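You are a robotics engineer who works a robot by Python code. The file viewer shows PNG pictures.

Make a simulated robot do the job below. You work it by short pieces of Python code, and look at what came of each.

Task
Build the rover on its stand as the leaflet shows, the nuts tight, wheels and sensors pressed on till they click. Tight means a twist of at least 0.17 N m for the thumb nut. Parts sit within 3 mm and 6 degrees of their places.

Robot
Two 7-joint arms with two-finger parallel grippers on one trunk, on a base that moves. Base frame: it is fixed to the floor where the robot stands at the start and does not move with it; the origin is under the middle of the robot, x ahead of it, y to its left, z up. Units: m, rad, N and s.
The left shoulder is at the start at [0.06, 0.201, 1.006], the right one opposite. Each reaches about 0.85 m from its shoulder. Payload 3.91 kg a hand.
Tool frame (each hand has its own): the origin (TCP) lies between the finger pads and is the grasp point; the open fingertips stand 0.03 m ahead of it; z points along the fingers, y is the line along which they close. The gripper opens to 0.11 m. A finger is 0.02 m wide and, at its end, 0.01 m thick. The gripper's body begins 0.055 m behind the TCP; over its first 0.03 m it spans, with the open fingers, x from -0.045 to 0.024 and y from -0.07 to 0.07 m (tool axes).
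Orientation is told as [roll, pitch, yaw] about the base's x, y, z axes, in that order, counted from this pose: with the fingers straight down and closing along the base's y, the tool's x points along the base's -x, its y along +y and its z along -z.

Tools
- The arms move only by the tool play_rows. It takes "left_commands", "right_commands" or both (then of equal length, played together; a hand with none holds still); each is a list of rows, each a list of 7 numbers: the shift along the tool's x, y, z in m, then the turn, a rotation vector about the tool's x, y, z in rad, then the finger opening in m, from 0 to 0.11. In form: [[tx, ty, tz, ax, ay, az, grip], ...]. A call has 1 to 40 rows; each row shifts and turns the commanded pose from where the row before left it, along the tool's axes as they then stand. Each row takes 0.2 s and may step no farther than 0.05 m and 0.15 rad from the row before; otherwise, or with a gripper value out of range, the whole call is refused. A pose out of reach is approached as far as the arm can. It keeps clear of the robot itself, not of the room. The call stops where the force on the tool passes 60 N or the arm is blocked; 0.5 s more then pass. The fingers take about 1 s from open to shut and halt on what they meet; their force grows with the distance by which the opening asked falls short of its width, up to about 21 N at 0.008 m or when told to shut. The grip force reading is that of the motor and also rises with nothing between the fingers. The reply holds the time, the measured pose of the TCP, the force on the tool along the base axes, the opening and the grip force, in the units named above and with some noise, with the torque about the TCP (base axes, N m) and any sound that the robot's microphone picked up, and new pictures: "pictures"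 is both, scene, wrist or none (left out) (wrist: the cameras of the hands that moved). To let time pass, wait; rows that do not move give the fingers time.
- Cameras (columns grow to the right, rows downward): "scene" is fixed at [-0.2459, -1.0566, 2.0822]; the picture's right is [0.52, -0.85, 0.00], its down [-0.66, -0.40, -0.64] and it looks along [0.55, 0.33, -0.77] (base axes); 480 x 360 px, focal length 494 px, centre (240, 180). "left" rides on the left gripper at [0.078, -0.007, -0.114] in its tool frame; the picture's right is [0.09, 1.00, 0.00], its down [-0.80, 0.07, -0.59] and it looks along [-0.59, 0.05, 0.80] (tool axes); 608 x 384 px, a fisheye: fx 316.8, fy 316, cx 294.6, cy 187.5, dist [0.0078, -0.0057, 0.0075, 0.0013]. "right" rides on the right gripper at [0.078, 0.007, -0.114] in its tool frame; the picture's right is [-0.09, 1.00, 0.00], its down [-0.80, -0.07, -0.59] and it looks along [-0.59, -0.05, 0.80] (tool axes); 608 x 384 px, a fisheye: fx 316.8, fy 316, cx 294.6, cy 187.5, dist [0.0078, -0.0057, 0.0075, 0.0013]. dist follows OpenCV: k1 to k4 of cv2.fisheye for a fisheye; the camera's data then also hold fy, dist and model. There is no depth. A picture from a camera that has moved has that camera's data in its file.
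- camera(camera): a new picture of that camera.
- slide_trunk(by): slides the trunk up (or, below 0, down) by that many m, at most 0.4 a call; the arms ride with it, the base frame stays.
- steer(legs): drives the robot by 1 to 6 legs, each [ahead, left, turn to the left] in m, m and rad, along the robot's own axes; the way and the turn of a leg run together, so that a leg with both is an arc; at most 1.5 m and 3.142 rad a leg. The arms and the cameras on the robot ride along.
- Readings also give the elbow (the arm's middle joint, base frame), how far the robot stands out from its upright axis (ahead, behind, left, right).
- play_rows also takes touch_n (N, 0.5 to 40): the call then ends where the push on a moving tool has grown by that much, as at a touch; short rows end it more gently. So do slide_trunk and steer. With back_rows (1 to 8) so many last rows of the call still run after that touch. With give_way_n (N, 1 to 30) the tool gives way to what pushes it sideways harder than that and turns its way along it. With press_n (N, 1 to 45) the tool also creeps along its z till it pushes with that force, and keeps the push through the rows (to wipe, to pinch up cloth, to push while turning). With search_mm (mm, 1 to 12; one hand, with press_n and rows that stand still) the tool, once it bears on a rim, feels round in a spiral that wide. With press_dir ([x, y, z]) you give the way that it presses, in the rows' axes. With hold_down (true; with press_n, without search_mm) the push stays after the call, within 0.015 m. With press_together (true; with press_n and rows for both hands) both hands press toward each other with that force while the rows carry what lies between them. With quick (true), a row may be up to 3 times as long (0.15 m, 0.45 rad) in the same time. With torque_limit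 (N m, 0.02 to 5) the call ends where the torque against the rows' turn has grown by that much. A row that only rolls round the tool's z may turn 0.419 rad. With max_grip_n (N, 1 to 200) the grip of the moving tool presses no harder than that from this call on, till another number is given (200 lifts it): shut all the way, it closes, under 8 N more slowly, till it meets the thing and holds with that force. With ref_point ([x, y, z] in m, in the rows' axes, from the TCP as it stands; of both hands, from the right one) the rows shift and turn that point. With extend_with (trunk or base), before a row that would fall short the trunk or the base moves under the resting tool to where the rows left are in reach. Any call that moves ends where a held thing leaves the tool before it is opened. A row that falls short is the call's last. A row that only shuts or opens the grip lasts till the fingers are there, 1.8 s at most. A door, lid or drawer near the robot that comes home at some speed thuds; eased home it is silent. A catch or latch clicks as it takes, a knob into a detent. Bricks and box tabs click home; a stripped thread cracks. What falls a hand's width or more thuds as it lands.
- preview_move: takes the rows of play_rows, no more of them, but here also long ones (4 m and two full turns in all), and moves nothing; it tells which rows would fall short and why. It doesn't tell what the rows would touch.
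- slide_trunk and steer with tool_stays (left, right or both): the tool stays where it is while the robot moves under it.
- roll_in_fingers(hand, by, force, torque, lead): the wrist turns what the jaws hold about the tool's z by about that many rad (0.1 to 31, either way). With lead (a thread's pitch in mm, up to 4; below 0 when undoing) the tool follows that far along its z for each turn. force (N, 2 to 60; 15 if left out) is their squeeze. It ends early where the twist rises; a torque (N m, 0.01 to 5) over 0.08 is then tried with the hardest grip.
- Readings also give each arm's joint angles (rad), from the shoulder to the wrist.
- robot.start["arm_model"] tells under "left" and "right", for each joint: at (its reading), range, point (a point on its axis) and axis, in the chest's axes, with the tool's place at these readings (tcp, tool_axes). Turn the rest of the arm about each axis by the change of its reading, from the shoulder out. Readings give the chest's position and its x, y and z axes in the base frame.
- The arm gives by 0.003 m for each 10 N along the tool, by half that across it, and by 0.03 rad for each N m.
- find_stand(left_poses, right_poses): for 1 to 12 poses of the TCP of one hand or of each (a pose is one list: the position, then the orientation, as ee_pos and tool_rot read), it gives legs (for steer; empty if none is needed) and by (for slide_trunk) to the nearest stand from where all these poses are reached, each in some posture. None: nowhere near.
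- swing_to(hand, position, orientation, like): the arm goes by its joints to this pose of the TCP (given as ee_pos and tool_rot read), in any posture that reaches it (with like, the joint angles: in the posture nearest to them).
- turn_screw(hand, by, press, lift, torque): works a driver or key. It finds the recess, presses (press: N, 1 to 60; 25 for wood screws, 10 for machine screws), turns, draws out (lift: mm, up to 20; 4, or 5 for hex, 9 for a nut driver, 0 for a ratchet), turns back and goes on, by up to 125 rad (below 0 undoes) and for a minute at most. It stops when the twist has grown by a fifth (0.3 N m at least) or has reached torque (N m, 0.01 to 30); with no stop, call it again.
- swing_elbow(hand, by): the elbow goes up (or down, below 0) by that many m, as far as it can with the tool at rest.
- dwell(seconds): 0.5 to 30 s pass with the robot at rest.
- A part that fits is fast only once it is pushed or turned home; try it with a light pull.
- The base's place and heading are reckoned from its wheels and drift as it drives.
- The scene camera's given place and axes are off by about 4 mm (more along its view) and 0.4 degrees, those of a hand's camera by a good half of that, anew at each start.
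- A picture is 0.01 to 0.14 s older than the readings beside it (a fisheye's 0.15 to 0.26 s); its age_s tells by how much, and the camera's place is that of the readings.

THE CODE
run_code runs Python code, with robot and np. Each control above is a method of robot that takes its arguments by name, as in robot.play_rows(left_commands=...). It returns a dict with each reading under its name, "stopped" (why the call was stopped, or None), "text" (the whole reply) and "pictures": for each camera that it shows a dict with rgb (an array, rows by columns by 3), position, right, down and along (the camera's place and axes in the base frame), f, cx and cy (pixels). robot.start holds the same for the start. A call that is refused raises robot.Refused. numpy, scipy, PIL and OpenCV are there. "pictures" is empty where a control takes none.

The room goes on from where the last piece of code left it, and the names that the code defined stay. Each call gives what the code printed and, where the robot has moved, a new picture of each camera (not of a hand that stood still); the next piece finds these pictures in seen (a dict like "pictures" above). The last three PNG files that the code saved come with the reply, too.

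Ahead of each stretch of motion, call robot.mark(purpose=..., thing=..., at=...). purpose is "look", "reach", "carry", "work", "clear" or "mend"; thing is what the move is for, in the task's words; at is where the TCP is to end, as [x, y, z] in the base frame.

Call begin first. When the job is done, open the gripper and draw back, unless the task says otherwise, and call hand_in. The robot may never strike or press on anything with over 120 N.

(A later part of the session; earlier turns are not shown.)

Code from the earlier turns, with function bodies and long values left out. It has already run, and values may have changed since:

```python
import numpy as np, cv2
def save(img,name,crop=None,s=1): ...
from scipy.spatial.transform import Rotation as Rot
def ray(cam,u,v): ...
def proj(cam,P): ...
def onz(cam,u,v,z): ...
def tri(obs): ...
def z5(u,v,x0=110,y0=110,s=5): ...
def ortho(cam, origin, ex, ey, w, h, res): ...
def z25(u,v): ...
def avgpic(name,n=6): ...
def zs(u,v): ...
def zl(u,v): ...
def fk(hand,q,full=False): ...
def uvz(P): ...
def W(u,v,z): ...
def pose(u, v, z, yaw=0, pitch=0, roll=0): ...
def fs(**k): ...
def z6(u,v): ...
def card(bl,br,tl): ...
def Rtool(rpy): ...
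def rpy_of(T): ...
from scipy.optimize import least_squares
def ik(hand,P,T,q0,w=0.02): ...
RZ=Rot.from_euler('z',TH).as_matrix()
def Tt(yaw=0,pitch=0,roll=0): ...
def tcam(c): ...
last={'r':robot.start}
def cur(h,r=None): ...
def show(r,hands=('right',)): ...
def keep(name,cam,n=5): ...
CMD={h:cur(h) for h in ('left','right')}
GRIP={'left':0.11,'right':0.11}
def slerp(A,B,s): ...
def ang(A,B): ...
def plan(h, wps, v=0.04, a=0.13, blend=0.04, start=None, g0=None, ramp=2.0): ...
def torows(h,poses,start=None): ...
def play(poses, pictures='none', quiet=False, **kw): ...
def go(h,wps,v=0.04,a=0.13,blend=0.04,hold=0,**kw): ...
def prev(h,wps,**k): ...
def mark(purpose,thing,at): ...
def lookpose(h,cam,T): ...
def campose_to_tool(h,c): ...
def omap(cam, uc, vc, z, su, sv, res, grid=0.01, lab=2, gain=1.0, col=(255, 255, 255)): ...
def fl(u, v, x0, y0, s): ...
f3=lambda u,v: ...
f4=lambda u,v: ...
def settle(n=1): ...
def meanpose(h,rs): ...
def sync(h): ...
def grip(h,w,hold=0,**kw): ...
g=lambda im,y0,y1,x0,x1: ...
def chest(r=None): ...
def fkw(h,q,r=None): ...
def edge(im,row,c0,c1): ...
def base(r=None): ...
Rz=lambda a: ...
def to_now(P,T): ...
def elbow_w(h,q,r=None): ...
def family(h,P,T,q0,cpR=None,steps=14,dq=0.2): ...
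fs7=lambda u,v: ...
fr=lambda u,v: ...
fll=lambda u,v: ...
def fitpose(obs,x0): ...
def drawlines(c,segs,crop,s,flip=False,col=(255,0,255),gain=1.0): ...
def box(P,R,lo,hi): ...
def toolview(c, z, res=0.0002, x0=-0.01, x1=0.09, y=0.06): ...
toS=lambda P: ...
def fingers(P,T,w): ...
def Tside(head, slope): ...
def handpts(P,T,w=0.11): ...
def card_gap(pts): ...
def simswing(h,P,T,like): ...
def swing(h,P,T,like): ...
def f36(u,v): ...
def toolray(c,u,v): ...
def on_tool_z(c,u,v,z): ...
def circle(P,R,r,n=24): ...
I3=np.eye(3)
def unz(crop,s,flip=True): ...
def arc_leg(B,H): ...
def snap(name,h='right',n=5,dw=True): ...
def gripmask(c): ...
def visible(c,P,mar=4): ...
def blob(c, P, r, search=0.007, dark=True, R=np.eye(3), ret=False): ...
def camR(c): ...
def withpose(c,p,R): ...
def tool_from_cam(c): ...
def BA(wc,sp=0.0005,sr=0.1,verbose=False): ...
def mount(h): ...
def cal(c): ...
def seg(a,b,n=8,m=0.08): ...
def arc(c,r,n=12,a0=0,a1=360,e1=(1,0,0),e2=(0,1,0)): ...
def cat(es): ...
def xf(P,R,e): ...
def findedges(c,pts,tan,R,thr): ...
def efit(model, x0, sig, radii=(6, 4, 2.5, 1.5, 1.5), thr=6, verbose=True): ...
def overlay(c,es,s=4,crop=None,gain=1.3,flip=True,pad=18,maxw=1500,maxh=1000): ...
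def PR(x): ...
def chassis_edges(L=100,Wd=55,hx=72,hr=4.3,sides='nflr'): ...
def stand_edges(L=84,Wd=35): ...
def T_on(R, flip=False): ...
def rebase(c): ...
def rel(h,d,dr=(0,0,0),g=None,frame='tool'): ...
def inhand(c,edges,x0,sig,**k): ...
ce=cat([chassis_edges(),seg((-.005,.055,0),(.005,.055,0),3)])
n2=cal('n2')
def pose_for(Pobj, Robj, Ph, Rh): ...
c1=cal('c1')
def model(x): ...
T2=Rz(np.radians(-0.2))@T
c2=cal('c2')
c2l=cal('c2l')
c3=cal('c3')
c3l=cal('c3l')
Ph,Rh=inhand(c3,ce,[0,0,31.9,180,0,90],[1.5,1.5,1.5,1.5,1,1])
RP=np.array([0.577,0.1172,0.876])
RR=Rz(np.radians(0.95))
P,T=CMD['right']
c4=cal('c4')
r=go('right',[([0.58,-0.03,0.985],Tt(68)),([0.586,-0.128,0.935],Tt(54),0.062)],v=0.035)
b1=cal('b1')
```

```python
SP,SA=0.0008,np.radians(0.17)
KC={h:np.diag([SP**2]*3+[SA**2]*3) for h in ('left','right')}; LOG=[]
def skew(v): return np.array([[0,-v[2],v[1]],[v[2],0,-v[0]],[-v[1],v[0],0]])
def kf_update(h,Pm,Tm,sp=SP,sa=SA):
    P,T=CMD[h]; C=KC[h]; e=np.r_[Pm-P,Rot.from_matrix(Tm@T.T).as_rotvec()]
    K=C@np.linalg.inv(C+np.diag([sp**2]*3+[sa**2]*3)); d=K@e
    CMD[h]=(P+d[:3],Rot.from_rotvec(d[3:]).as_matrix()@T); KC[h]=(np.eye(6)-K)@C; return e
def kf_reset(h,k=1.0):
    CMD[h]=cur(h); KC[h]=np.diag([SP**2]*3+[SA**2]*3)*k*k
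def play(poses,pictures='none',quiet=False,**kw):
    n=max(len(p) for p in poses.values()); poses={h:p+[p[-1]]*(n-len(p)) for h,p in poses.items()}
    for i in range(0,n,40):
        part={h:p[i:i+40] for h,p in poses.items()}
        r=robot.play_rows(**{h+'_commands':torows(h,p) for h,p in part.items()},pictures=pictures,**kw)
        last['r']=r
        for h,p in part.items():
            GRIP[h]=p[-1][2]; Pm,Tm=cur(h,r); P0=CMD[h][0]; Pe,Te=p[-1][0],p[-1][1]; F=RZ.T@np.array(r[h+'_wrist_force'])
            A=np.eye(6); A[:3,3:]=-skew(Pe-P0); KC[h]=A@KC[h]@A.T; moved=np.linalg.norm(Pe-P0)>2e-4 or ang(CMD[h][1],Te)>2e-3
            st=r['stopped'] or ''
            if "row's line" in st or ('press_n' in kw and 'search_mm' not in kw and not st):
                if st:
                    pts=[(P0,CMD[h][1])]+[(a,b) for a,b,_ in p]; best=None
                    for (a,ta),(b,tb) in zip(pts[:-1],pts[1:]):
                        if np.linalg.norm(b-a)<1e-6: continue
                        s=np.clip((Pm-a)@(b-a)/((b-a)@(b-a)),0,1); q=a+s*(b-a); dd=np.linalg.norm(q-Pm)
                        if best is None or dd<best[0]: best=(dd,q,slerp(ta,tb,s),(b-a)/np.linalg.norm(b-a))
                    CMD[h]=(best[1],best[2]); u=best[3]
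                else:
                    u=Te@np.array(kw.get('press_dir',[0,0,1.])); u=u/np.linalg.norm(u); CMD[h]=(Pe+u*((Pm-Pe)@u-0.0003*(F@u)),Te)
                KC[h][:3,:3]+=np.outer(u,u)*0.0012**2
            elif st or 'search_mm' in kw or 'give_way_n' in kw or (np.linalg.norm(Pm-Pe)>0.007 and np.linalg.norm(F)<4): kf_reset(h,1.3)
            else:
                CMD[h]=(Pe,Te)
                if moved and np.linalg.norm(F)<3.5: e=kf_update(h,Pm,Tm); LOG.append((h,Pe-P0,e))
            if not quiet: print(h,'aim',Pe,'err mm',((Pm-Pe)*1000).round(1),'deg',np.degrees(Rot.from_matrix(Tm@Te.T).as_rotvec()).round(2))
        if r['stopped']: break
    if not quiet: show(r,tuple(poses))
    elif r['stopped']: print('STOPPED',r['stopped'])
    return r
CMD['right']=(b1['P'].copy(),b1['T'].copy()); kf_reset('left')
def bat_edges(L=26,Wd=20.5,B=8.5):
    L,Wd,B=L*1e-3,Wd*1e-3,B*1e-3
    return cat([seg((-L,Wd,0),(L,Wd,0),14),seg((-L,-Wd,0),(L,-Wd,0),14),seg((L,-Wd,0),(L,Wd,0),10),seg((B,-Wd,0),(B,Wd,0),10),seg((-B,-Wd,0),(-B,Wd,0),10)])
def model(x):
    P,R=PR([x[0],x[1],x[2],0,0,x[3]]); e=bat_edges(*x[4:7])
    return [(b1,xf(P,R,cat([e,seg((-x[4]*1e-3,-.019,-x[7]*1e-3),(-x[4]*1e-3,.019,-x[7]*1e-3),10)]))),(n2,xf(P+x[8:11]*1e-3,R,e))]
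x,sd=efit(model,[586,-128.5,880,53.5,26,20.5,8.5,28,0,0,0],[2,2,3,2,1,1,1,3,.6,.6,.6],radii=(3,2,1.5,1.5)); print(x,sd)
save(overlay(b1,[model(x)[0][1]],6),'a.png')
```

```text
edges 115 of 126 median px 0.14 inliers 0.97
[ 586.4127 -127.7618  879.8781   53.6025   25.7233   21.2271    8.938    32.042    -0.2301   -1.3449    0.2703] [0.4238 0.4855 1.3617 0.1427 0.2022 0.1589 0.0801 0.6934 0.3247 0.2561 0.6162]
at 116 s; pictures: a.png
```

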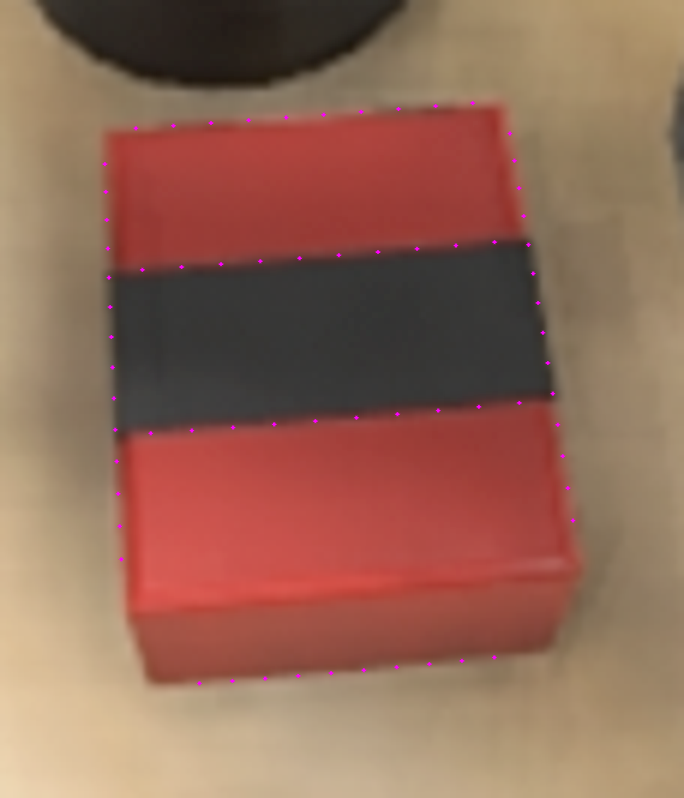

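```python
Pb=np.array([x[0],x[1],0])*1e-3; yb=x[3]
go('right',[([Pb[0],Pb[1],0.912],Tt(yb),0.056),([Pb[0],Pb[1],0.898],Tt(yb))],v=0.015,blend=0.005)
snap('b2',n=3); b2=cal('b2')
xx,sd=efit(lambda x:[(b2,xf(*PR([x[0],x[1],x[2],0,0,x[3]]),bat_edges(26,21,9)))],[x[0],x[1],881,yb],[2,2,2,1],radii=(4,2,1.5)); print(xx,b2['T'].T@(xx[:3]*1e-3-b2['P'])*1e3)
if np.linalg.norm(xx[:2]-x[:2])<3:
    grip('right',0.0)
    mark('carry','the battery',RP+[0,0,0.046])
    P,T=CMD['right']; Tb=Tt(0.95)
    r=go('right',[(P+[0,0,0.085],Tt(45)),(RP+[0,0,0.108],Tb),(RP+[0,0,0.058],Tb)],v=0.035,blend=0.035)
    snap('b3'); snap('b3l','left',dw=False); b3=cal('b3'); b3l=cal('b3l')
    Ph,Rh=inhand(b3,bat_edges(26,21,9),[0,0,17,180,0,180],[2,1,2,1,1,1])
    print(b3['P']+b3['T']@Ph,Rot.from_matrix(b3['T']@Rh).as_euler('xyz',degrees=True))
    save(drawlines(b3,box(RP,RR,(-.029,-.024,0),(.029,.024,.007))+box(RP,RR,(-.1,-.055,-.003),(.1,.055,0)),(120,0,480,230),4,True,gain=1.3),'a.png')
    save(drawlines(b3l,[],(170,0,420,110),6,True,gain=1.4),'b.png')
```

```text
right aim [ 0.5864 -0.1278  0.898 ] err mm [0.1 1.1 2.3] deg [-0.16 -0.02  0.14]
right P [ 0.5865 -0.1267  0.9003] rpy [-0.1  0.1 53.7] F [-0.4 -0.9 -0.6] M [-0.02 -0.01 -0.01] w 0.0565 g 0.0 q [ 1.34  0.63  1.03  2.2  -1.25  0.91  0.14]
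t 117.7 ["right joints allow a turn about the tool's z of: [5.061, -3.142]"]
edges 58 of 58 median px 0.26 inliers 0.78
[ 585.583  -128.0217  883.1328   53.8653] [ 1.8244  0.2874 17.0346]
right aim [ 0.5865 -0.1273  0.8991] err mm [0.1 0.6 1.4] deg [-0.17  0.26  0.07]
right P [ 0.5866 -0.1267  0.9005] rpy [ 0.1  0.3 53.7] F [-0.3  0.2  2.8] M [0.01 0.   0.03] w 0.0418 g 21.3 q [ 1.34  0.63  1.03  2.19 -1.25  0.91  0.14]
t 119.4 ["right joints allow a turn about the tool's z of: [5.061, -3.142]"]
right aim [0.577  0.1172 0.934 ] err mm [ 1.5 -0.2  0.4] deg [-0.24  0.34  0.25]
right P [0.5785 0.117  0.9344] rpy [-0.2  0.3  1.2] F [-0.1  0.9 -1.2] M [ 0.02 -0.01  0.01] w 0.0418 g 20.8 q [ 0.41  0.83  0.81  1.89 -1.09  1.09  1.54]
t 122.5 ["right joints allow a turn about the tool's z of: [3.142, -4.538]"]
edges 28 of 58 median px 0.19 inliers 0.96
in hand [  1.59  -0.13  16.86 179.86  -1.19 180.18] [0.33 0.21 0.58 0.81 0.42 0.56]
[0.5767 0.1171 0.9179] [-0.3436  1.5211  1.0054]
at 123 s; pictures: scene, right, a.png, b.png
```

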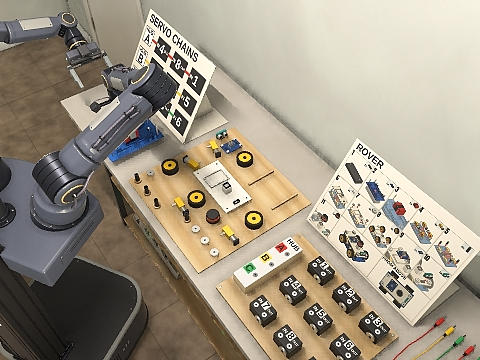

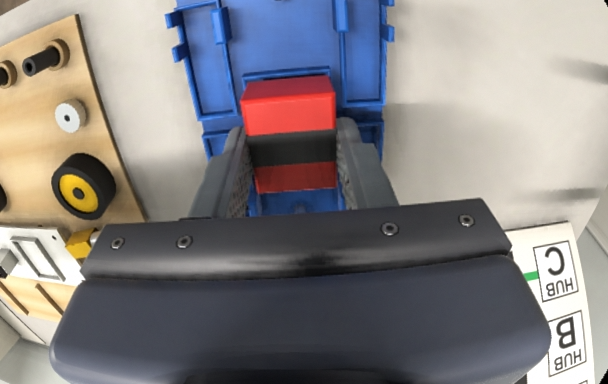

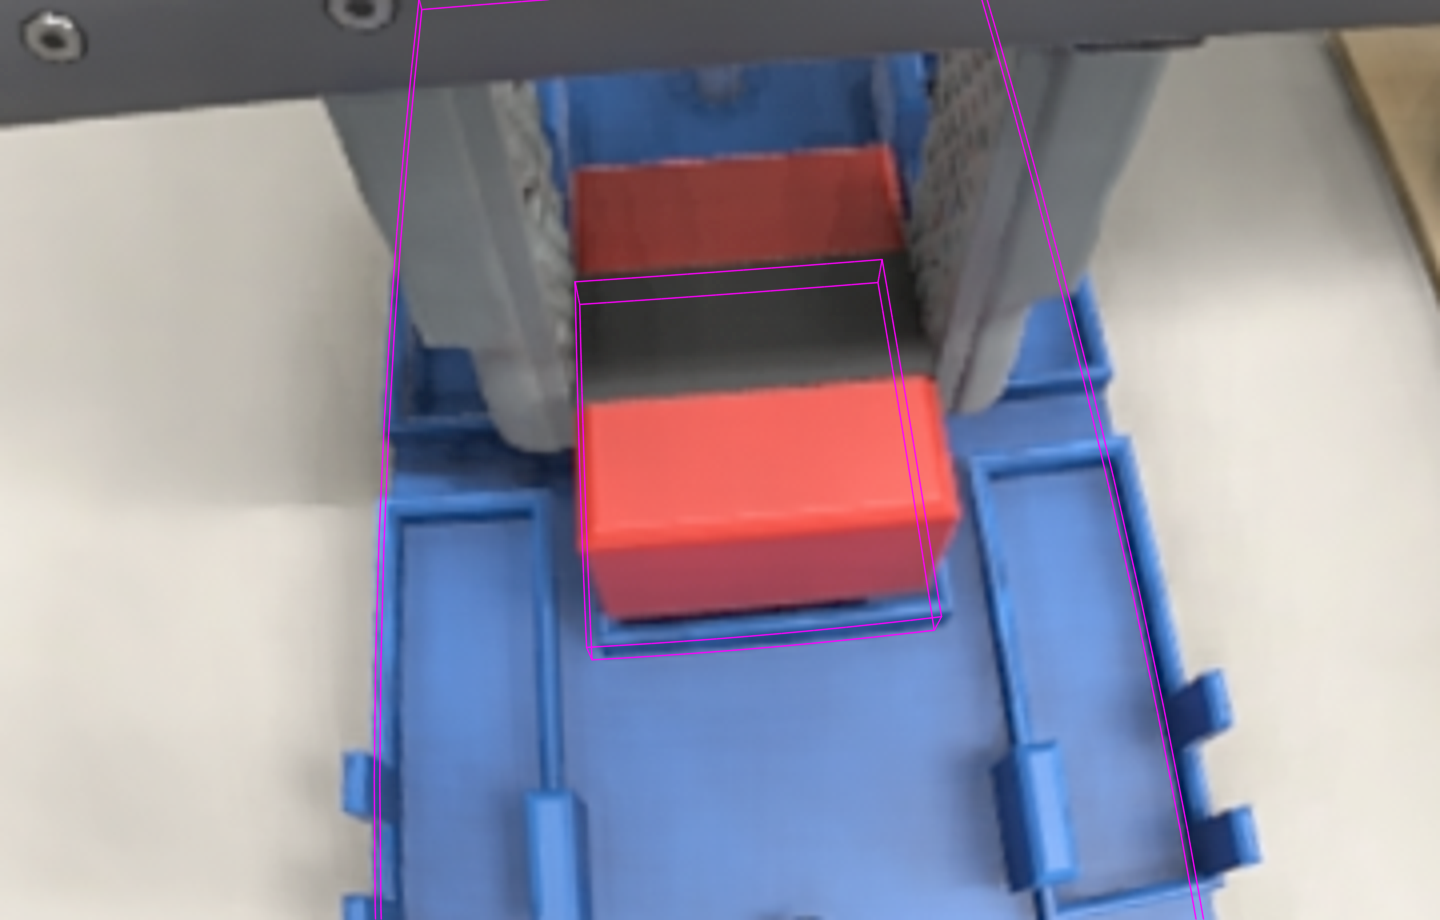

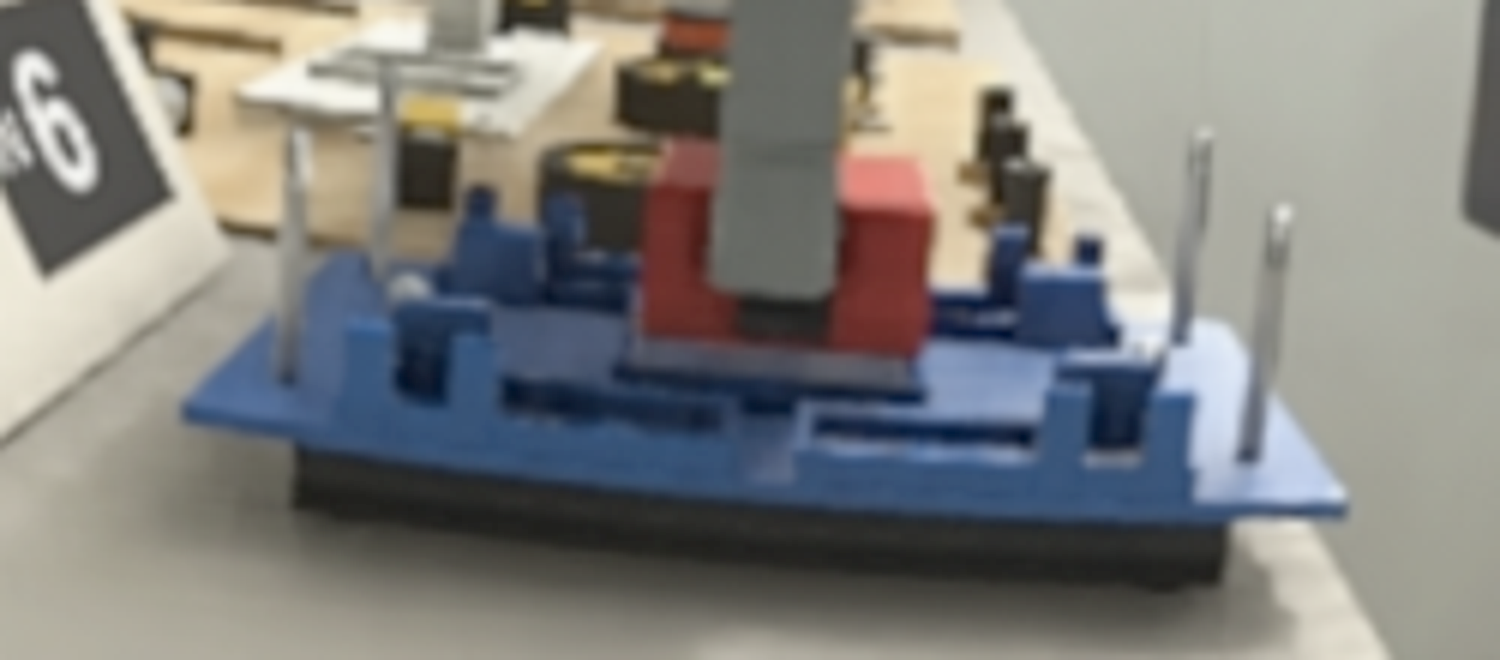

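```python
def rmap(cam,P,R,z,xr,yr,res,grid=5,gain=1.4):
    # top view in an object's axes (mm): x to the right, y up
    w=int((xr[1]-xr[0])/res); h=int((yr[1]-yr[0])/res); cx,cy=np.mean(xr),np.mean(yr)
    o=ortho(cam,P+R@np.array([cx,cy,z])*1e-3,R[:,0],-R[:,1],w,h,res*1e-3); o=np.ascontiguousarray(np.clip(255*(o/255.)**(1/gain),0,255).astype(np.uint8))
    for a in np.arange(np.ceil(xr[0]/grid)*grid,xr[1],grid):
        c=int(round(w/2+(a-cx)/res))
        if a%10==0: cv2.putText(o,'%d'%a,(c-10,12),0,0.42,(255,0,255),1,cv2.LINE_AA)
        for b in np.arange(np.ceil(yr[0]/grid)*grid,yr[1],grid): cv2.circle(o,(c,int(round(h/2-(b-cy)/res))),1,(255,0,255),-1)
    for b in np.arange(np.ceil(yr[0]/10)*10,yr[1],10): cv2.putText(o,'%d'%b,(2,int(round(h/2-(b-cy)/res))+4),0,0.42,(255,0,255),1,cv2.LINE_AA)
    return o
def cam_in(c,P,R):  # the camera expressed in an object's axes
    d=withpose(c,R.T@(c['position']-P),R.T@camR(c)); d['mask']=gripmask(c); d.pop('P',None); return d
c1=cal('c1'); Ph1,Rh1=inhand(c1,ce,[0,0,31.9,180,0,90],[1.5,1.5,1.5,1.5,1,1]); C1=cam_in(c1,c1['P']+c1['T']@Ph1,c1['T']@Rh1@Rz(np.pi))
c4=cal('c4')
x,sd=efit(lambda x:[(c4,xf(*PR(x),cat([chassis_edges(hr=4.1),seg((-.005,.055,0),(.005,.055,0),3)])))],np.r_[RP*1e3,0,0,0.95],[2,2,2,.3,.3,.5]); print('c4',x,sd)
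C4=cam_in(c4,*PR(x))
O=np.zeros(3)
save(rmap(C1,O,I3,5,(-105,105),(-62,40),0.14),'a.png'); save(rmap(C1,O,I3,19,(-105,105),(-62,40),0.14),'b.png')
c3l=cal('c3l')
Rv=np.array([[-1.,0,0],[0,0,1],[0,1,0]]).T
save(rmap(cam_in(c3l,RP,RR),O,Rv,56,(-110,110),(-35,55),0.15),'c.png')
print(C1['position'],C4['position'])
```

```text
edges 65 of 75 median px 0.21 inliers 1.0
in hand [ -0.2   -0.38  31.82 179.95   0.18  89.75] [0.06 0.13 0.07 0.18 0.13 0.05]
edges 54 of 75 median px 0.29 inliers 0.81
c4 [576.7823 117.4778 875.8735   0.0014  -0.0168   1.151 ] [0.1659 0.117  0.1738 0.2203 0.2169 0.0889]
[-0.0086 -0.076   0.1472] [-0.0142 -0.0754  0.2228]
at 123 s; pictures: a.png, b.png, c.png
```

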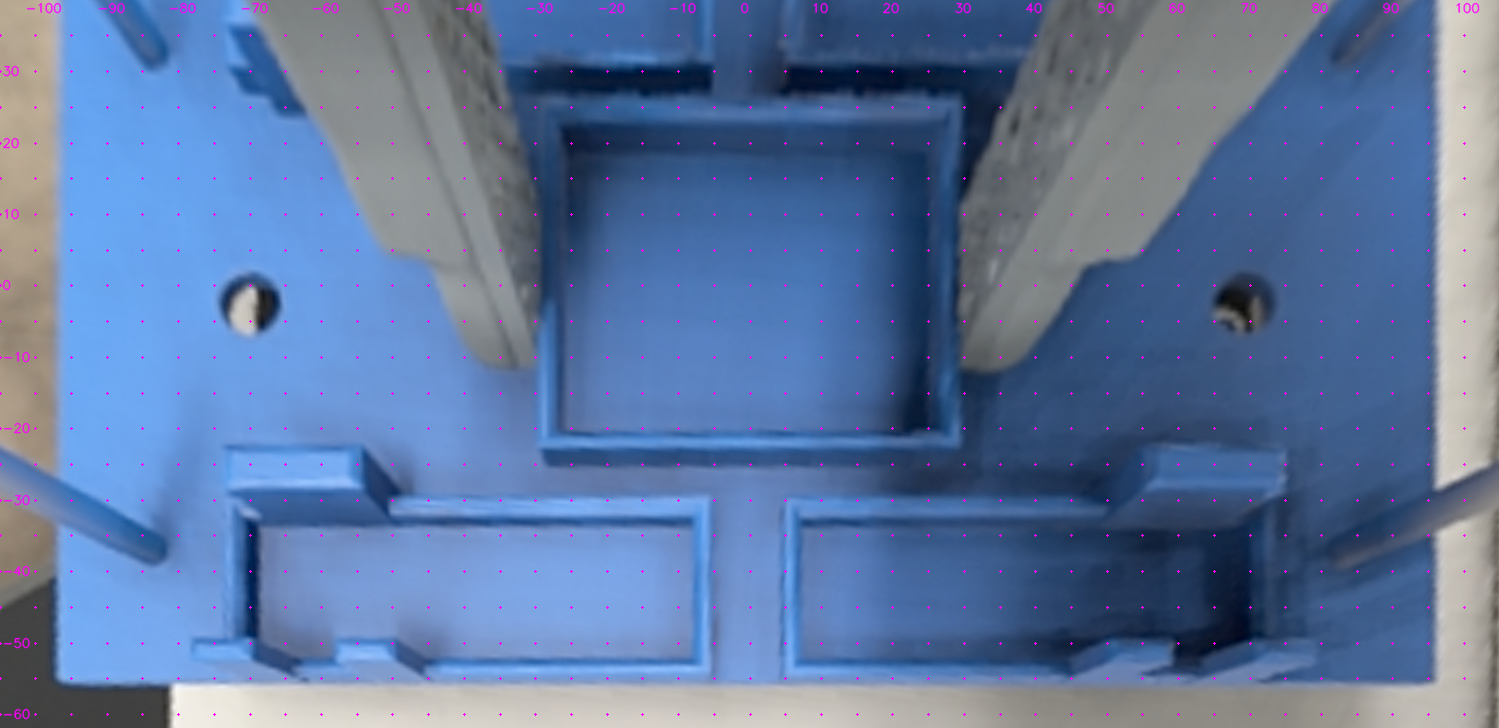

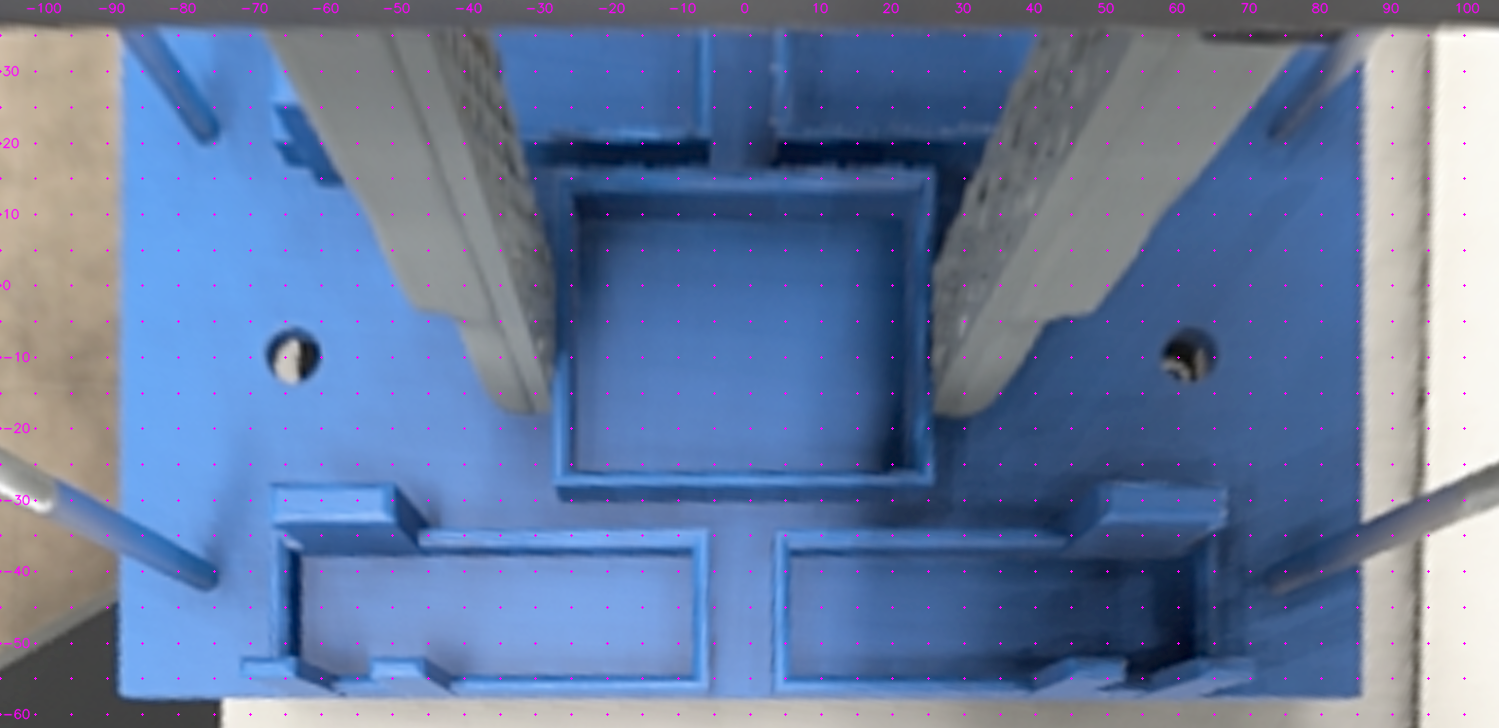

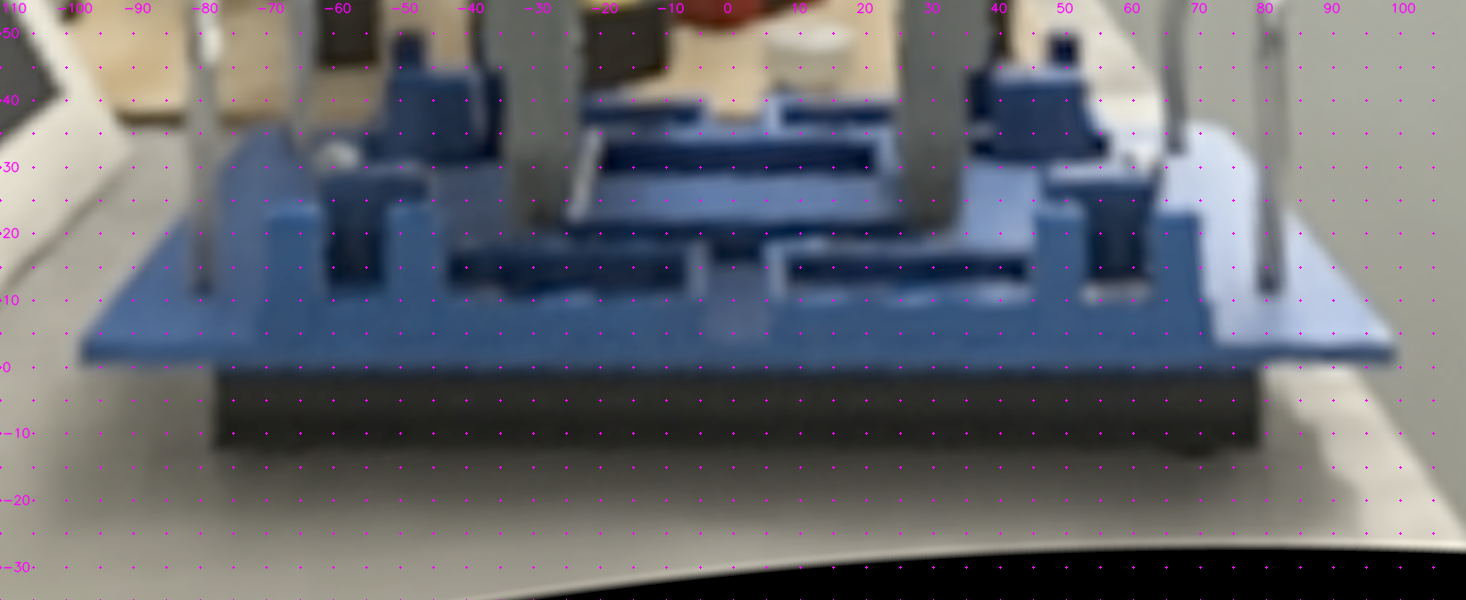

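```python
def mm(*a): return np.array(a,float)*1e-3
def ch_model(cam,P,R,skip=()):
    # edges of the chassis that stand out from where this camera is
    cp=R.T@(cam['position']-P)*1e3; es=[]
    for sx in (1,-1):
        zz=0 if sx*cp[0]<100 else -3
        es.append(seg(mm(sx*100,-55,zz),mm(sx*100,55,zz),14))
        for sy in (1,-1):
            out=sy*cp[1]>55
            es.append(seg(mm(sx*76,sy*55,-3*out),mm(sx*100,sy*55,-3*out),4))
            if out: es.append(seg(mm(0,sy*55,-3),mm(sx*76,sy*55,-3),8))
            else: es.append(seg(mm(sx*7,sy*54.8,6.7),mm(sx*36,sy*54.8,6.7),7))
            for x0,x1 in ((45.2,52.9),(63.5,71.2)):
                es.append(seg(mm(sx*x0,sy*(52.3 if out else 54.8),19),mm(sx*x1,sy*(52.3 if out else 54.8),19),3,.25))
            if 'rims' not in skip:
                es.append(seg(mm(sx*9,sy*30.5,6.7),mm(sx*44,sy*30.5,6.7),6))
                es.append(seg(mm(sx*5.4,sy*32,6.7),mm(sx*5.4,sy*53,6.7),7))
                es+= [seg(mm(sx*xx,sy*28,19),mm(sx*xx,sy*33,19),3,.25) for xx in (49.7,66.9)]
    if 'rims' not in skip: es+=[seg(mm(sx*28.7,-23,8.7),mm(sx*28.7,23,8.7),9) for sx in (1,-1)]
    return cat(es)
def hide(cam,e,boxes):
    # drop edge points that lie behind any of these boxes (P,R,lo,hi)
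    keep_=np.ones(len(e[0]),bool)
    for P,R,lo,hi in boxes:
        o=R.T@(cam['position']-P); d=(e[0]-cam['position'])@R; d=np.where(np.abs(d)<1e-9,1e-9,d)
        t0=(np.array(lo)-o)/d; t1=(np.array(hi)-o)/d; tn=np.minimum(t0,t1).max(1); tf=np.maximum(t0,t1).min(1)
        keep_&=~((tn<tf)&(tn<0.995)&(tf>0))
    return keep_
def sub(e,k): return e[0][k],e[1][k]
def fit_rover(c,boxes=(),edges=None,sig=(1.5,1.5,1,.15,.15,.3),radii=(4,2.5,1.5,1.2),thr=4,**k):
    e=edges if edges is not None else ch_model(c,RP,RR,**k); e=sub(e,hide(c,xf(RP,RR,e),boxes))
    x,sd=efit(lambda x:[(c,xf(*PR(x),e))],np.r_[RP*1e3,0,0,np.degrees(np.arctan2(RR[1,0],RR[0,0]))],sig,radii=radii,thr=thr)
    print('rover seen at',x.round(2),'+-',sd.round(2)); P,R=PR(x); return P,R,xf(P,R,e)
fit_rover(cal('c4')); fit_rover(cal('c3'))
Ph,Rh=inhand(b3,bat_edges(26,21,9),[1.7,0,17,180,0,180],[2,.3,.5,.2,.3,.3])
Pb,Rb=b3['P']+b3['T']@Ph,b3['T']@Rh
Pr,Rr,e=fit_rover(b3,[(Pb,Rb,mm(-28,-23,-32),mm(28,23,1))])
print('battery in rover axes',Rr.T@(Pb-Pr)*1e3,Rot.from_matrix(Rr.T@Rb).as_euler('xyz',degrees=True))
save(overlay(b3,[e,xf(Pb,Rb,bat_edges(26,21,9))],4.5),'a.png')
save(rmap(cam_in(b3l,RP,RR),O,Rv,22,(-50,50),(-5,55),0.08),'c.png')
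```

```text
edges 142 of 192 median px 0.29 inliers 0.79
rover seen at [577.19 117.74 875.35  -0.05   0.21   1.04] +- [0.07 0.06 0.16 0.11 0.13 0.05]
edges 110 of 192 median px 0.19 inliers 0.92
rover seen at [577.25 117.44 875.98  -0.08  -0.05   0.9 ] +- [0.05 0.04 0.08 0.1  0.05 0.03]
edges 28 of 58 median px 0.2 inliers 0.96
in hand [  1.51  -0.09  17.03 180.01  -0.95 180.05] [0.23 0.14 0.41 0.19 0.38 0.22]
edges 68 of 174 median px 0.26 inliers 0.93
rover seen at [576.81 115.86 876.47  -1.72  -0.55   0.4 ] +- [0.08 0.07 0.17 0.29 0.24 0.1 ]
battery in rover axes [ 0.406   0.0482 41.2612] [1.538  1.7998 0.7891]
at 123 s; pictures: a.png, c.png
```

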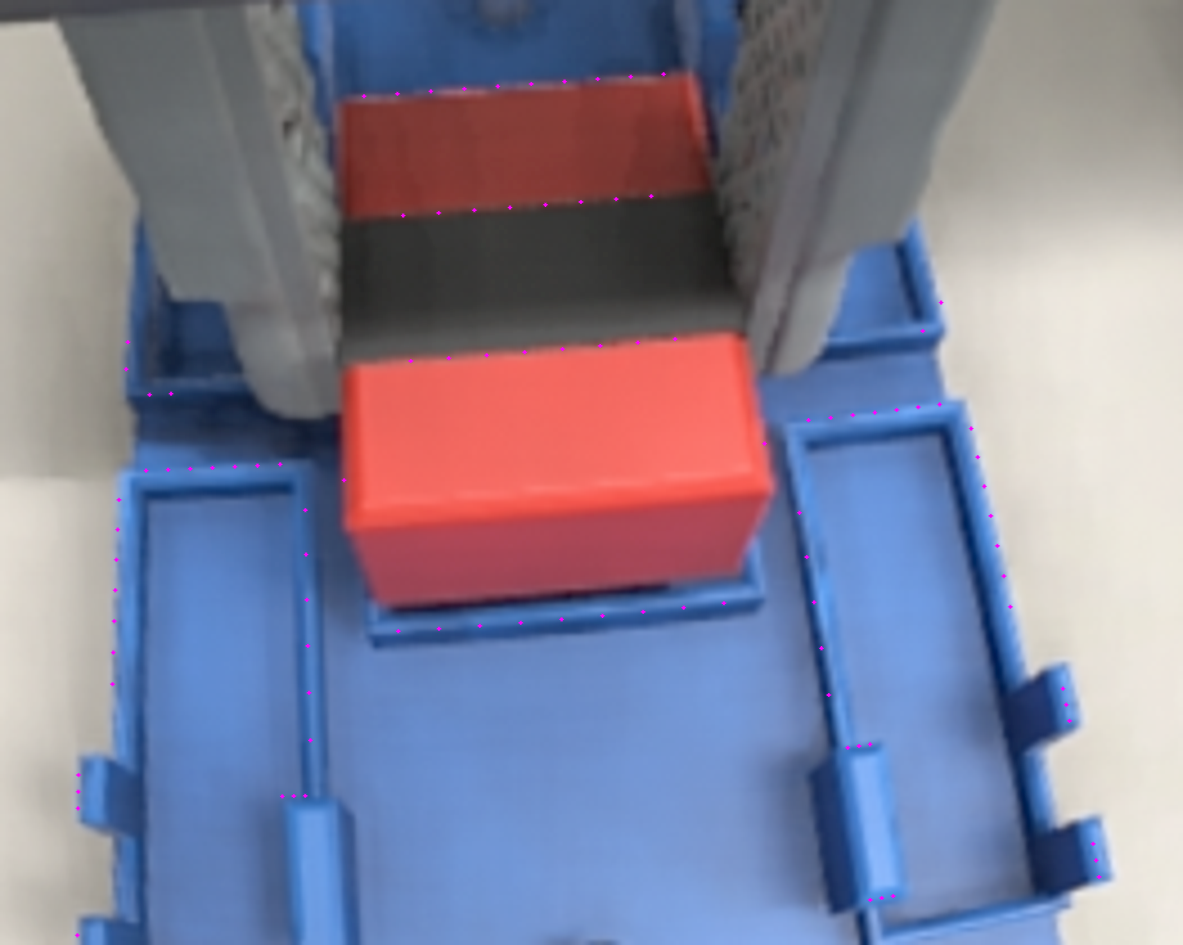

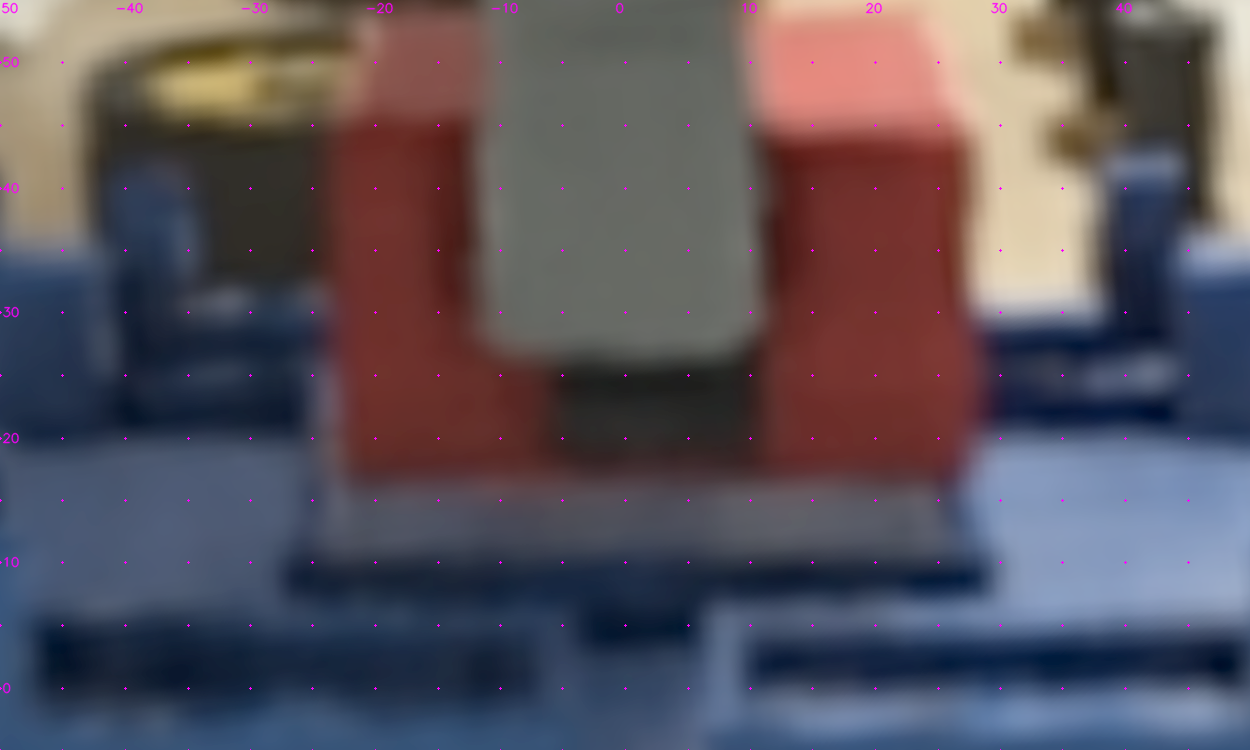

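```python
def efit(model,x0,sig,radii=(6,4,2.5,1.5,1.5),thr=6,verbose=True):
    x0=np.array(x0,float); sig=np.array(sig,float); z=np.zeros(len(x0))
    for R in radii:
        tg=[findedges(c,e[0],e[1],R,thr) for c,e in model(x0+z*sig)]
        def res(z): return np.concatenate([(((proj(c,e[0])-uv)*n).sum(1))[ok] for (c,e),(uv,n,ok) in zip(model(x0+z*sig),tg)])
        k=max(0.5,R/2.5)
        def f(z):
            e=res(z); return np.r_[np.sign(e)*k*np.sqrt(np.log1p((e/k)**2))/0.6,z]
        r=least_squares(f,z,max_nfev=25); z=r.x
    e=res(z); sd=np.sqrt(np.abs(np.diag(np.linalg.pinv(r.jac.T@r.jac))))*sig
    if verbose: print('edges',len(e),'of',sum(len(t[2]) for t in tg),'median px',np.median(np.abs(e)).round(2),'inliers',(np.abs(e)<0.7).mean().round(2))
    return x0+z*sig,sd
Ph,Rh=inhand(b3,bat_edges(26,21,9),[1.7,0,17,180,0,180],[2,.3,.5,.2,.3,.3])
Pb,Rb=b3['P']+b3['T']@Ph,b3['T']@Rh
Pr,Rr,e=fit_rover(b3,[(Pb,Rb,mm(-28,-23,-32),mm(28,23,1))])
off=Rr.T@(Pb-Pr); eul=Rot.from_matrix(Rr.T@Rb).as_euler('xyz',degrees=True); print('battery in rover axes',off*1e3,eul)
def aim(c,d,dyaw=0,rho=0.4,dR=None):
    # command that should bring the hand d (table axes) from where it is in picture c
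    h=c['hand']; P,T=CMD[h]; Pn=c['P']+np.asarray(d)-rho*(c['P']-P); Tn=slerp(c['T'],T,rho)
    return Pn,(Rz(np.radians(dyaw)) if dR is None else dR)@Tn
Pn,Tn=aim(b3,[0.0005,-off[1],0],-eul[2]*0.7)
r=go('right',[(Pn+[0,0,-0.002],Tn),(Pn+[0,0,-0.016],Tn)],v=0.003,blend=0.0008,touch_n=8)
snap('b4'); snap('b4l','left',dw=False); b4=cal('b4')
Ph,Rh=inhand(b4,bat_edges(26,21,9),[1.7,0,17,180,0,180],[2,.3,.5,.2,.3,.3])
Pb,Rb=b4['P']+b4['T']@Ph,b4['T']@Rh
Pr,Rr,e=fit_rover(b4,[(Pb,Rb,mm(-28,-23,-32),mm(28,23,1))]); print('battery in rover axes',Rr.T@(Pb-Pr)*1e3)
save(drawlines(b4,[],(150,0,450,230),4,True,gain=1.3),'a.png')
save(rmap(cam_in(cal('b4l'),RP,RR),O,Rv,22,(-50,50),(-5,55),0.08),'c.png')
```

```text
edges 28 of 58 median px 0.18 inliers 0.93
in hand [  1.42  -0.05  17.27 180.    -0.25 180.02] [0.26 0.2  0.42 0.19 0.26 0.25]
edges 65 of 174 median px 0.29 inliers 0.77
rover seen at [576.62 115.81 876.55  -0.09  -0.02   0.75] +- [0.11 0.1  0.25 0.14 0.14 0.12]
battery in rover axes [ 0.3096  1.3071 40.9191] [-0.1058  0.5899  0.4282]
right aim [0.5785 0.1159 0.9184] err mm [0.1 1.2 2.9] deg [ 0.08  0.1  -0.18]
STOPPED: stopped in row 8 (right hand): the force on the tool changed by as much as was asked; the commanded pose now lies on the row's line, as far along as the tool got
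right P [0.5786 0.1172 0.9213] rpy [-0.1  0.3  0.6] F [ 0.5  0.6 -1.4] M [0.02 0.03 0.05] w 0.0418 g 21.0 q [ 0.4   0.85  0.78  1.9  -1.12  1.06  1.56]
t 125.4 ["right joints allow a turn about the tool's z of: [3.142, -4.538]", "stopped in row 8 (right hand): the force on the tool changed by as much as was asked; the commanded pose now lies on the row's line, as far along as the tool got"]
edges 28 of 58 median px 0.19 inliers 0.93
in hand [  1.37  -0.06  17.37 180.01  -0.31 180.03] [0.26 0.2  0.42 0.19 0.26 0.25]
edges 68 of 181 median px 0.28 inliers 0.78
rover seen at [576.08 116.8  875.44   0.1    0.01   0.93] +- [0.1  0.09 0.2  0.14 0.14 0.11]
battery in rover axes [ 1.1715  0.236  28.4604]
at 126 s; pictures: scene, right, a.png, c.png
```

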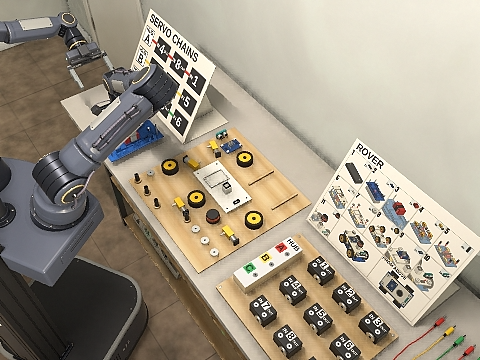

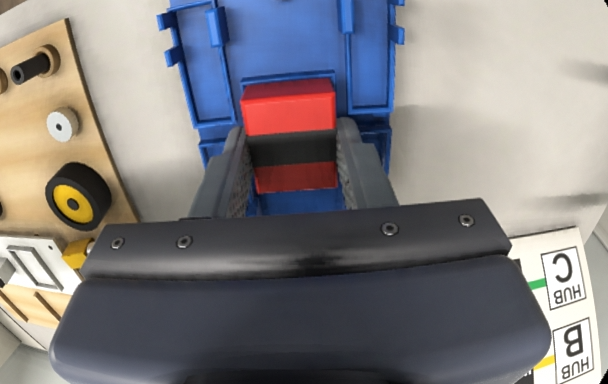

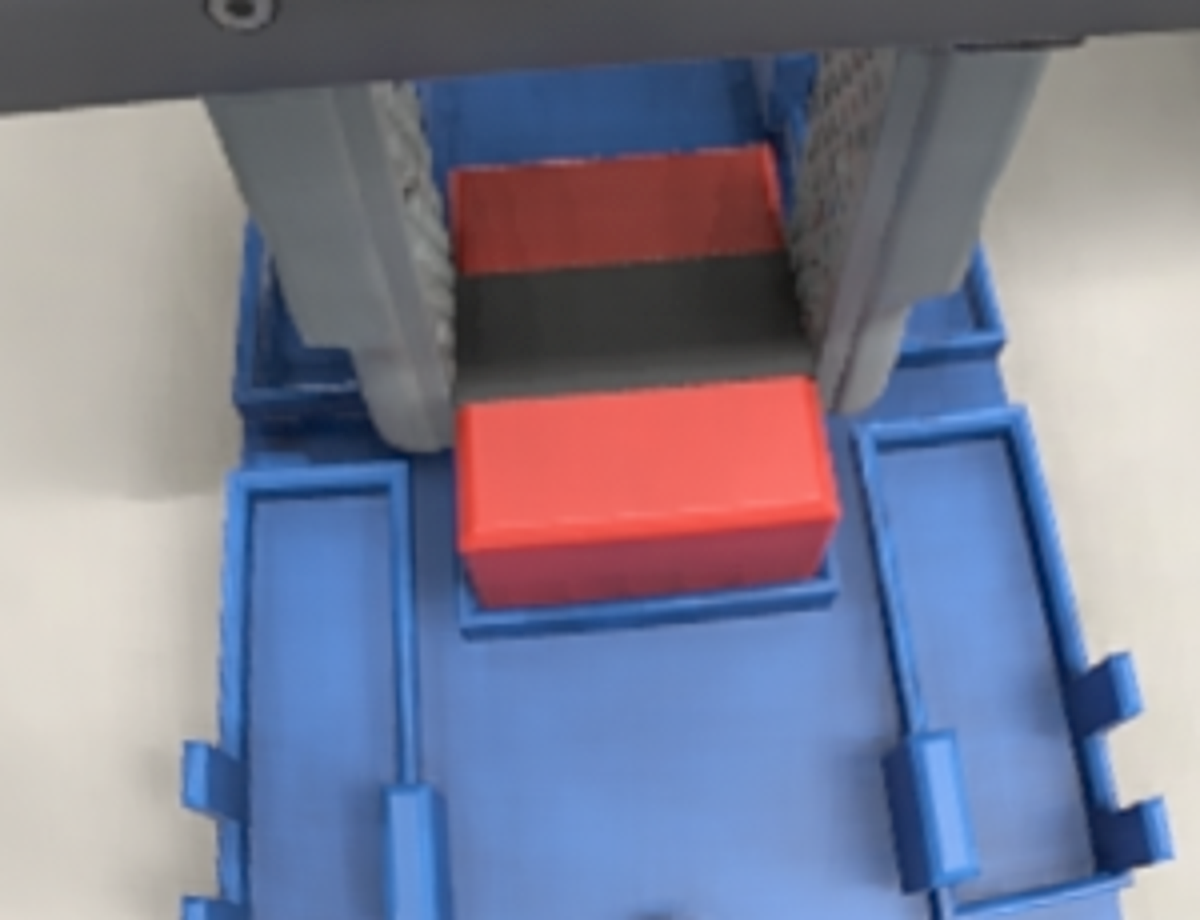

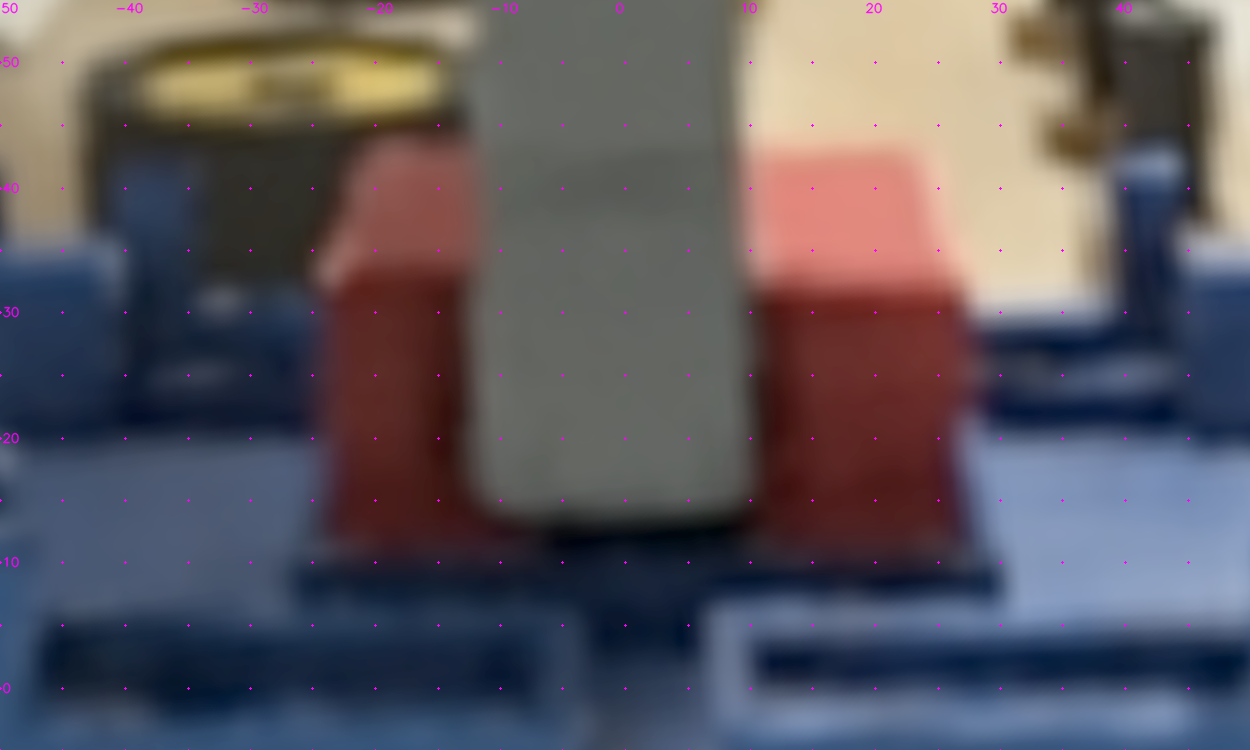

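```python
mark('clear','the battery',RP+[0,0,0.11])
grip('right',0.052,quiet=True); P,T=CMD['right']
mark('reach','the first motor',[0.686,-0.093,0.893])
r=go('right',[(P+[0,0,0.065],T),([0.67,-0.06,0.98],Tt(-60),0.036),([0.686,-0.093,0.925],Tt(-75))],v=0.04,blend=0.03); print(uvz(r['right_elbow']))
snap('mo1'); c=cal('mo1')
save(omap(c,0.69,-0.095,0.875,0.09,0.11,0.0001),'a.png')
save(drawlines(c,[],(120,0,480,230),4,True,gain=1.2),'b.png')
print(np.array([np.r_[d*1e3,e[:3]*1e3,np.degrees(e[3:])] for h,d,e in LOG]).round(1))
```

```text
right aim [ 0.686 -0.093  0.925] err mm [ 0.3  2.2 -0.3] deg [-0.    0.24  0.05]
right P [ 0.6863 -0.0908  0.9247] rpy [ -0.2   0.1 -74.9] F [-0.3 -0.9 -0.7] M [-0.02 -0.01  0.03] w 0.0368 g 0.2 q [ 0.85  0.58  0.59  1.82 -0.86  0.9   2.08]
t 130.2 ["right joints allow a turn about the tool's z of: [2.443, -5.236]"]
[ 0.5109 -0.2636  1.3234]
[[   2.6    2.5  -36.7    0.1    1.1    2.3   -0.2   -0.     0.1]
 [  -9.5  244.5   34.9    1.5   -0.2    0.4   -0.2    0.3    0.3]
 [ 107.5 -208.9    3.7    0.3    2.2   -0.3   -0.     0.2    0.1]]
at 131 s; pictures: scene, right, a.png, b.png
```

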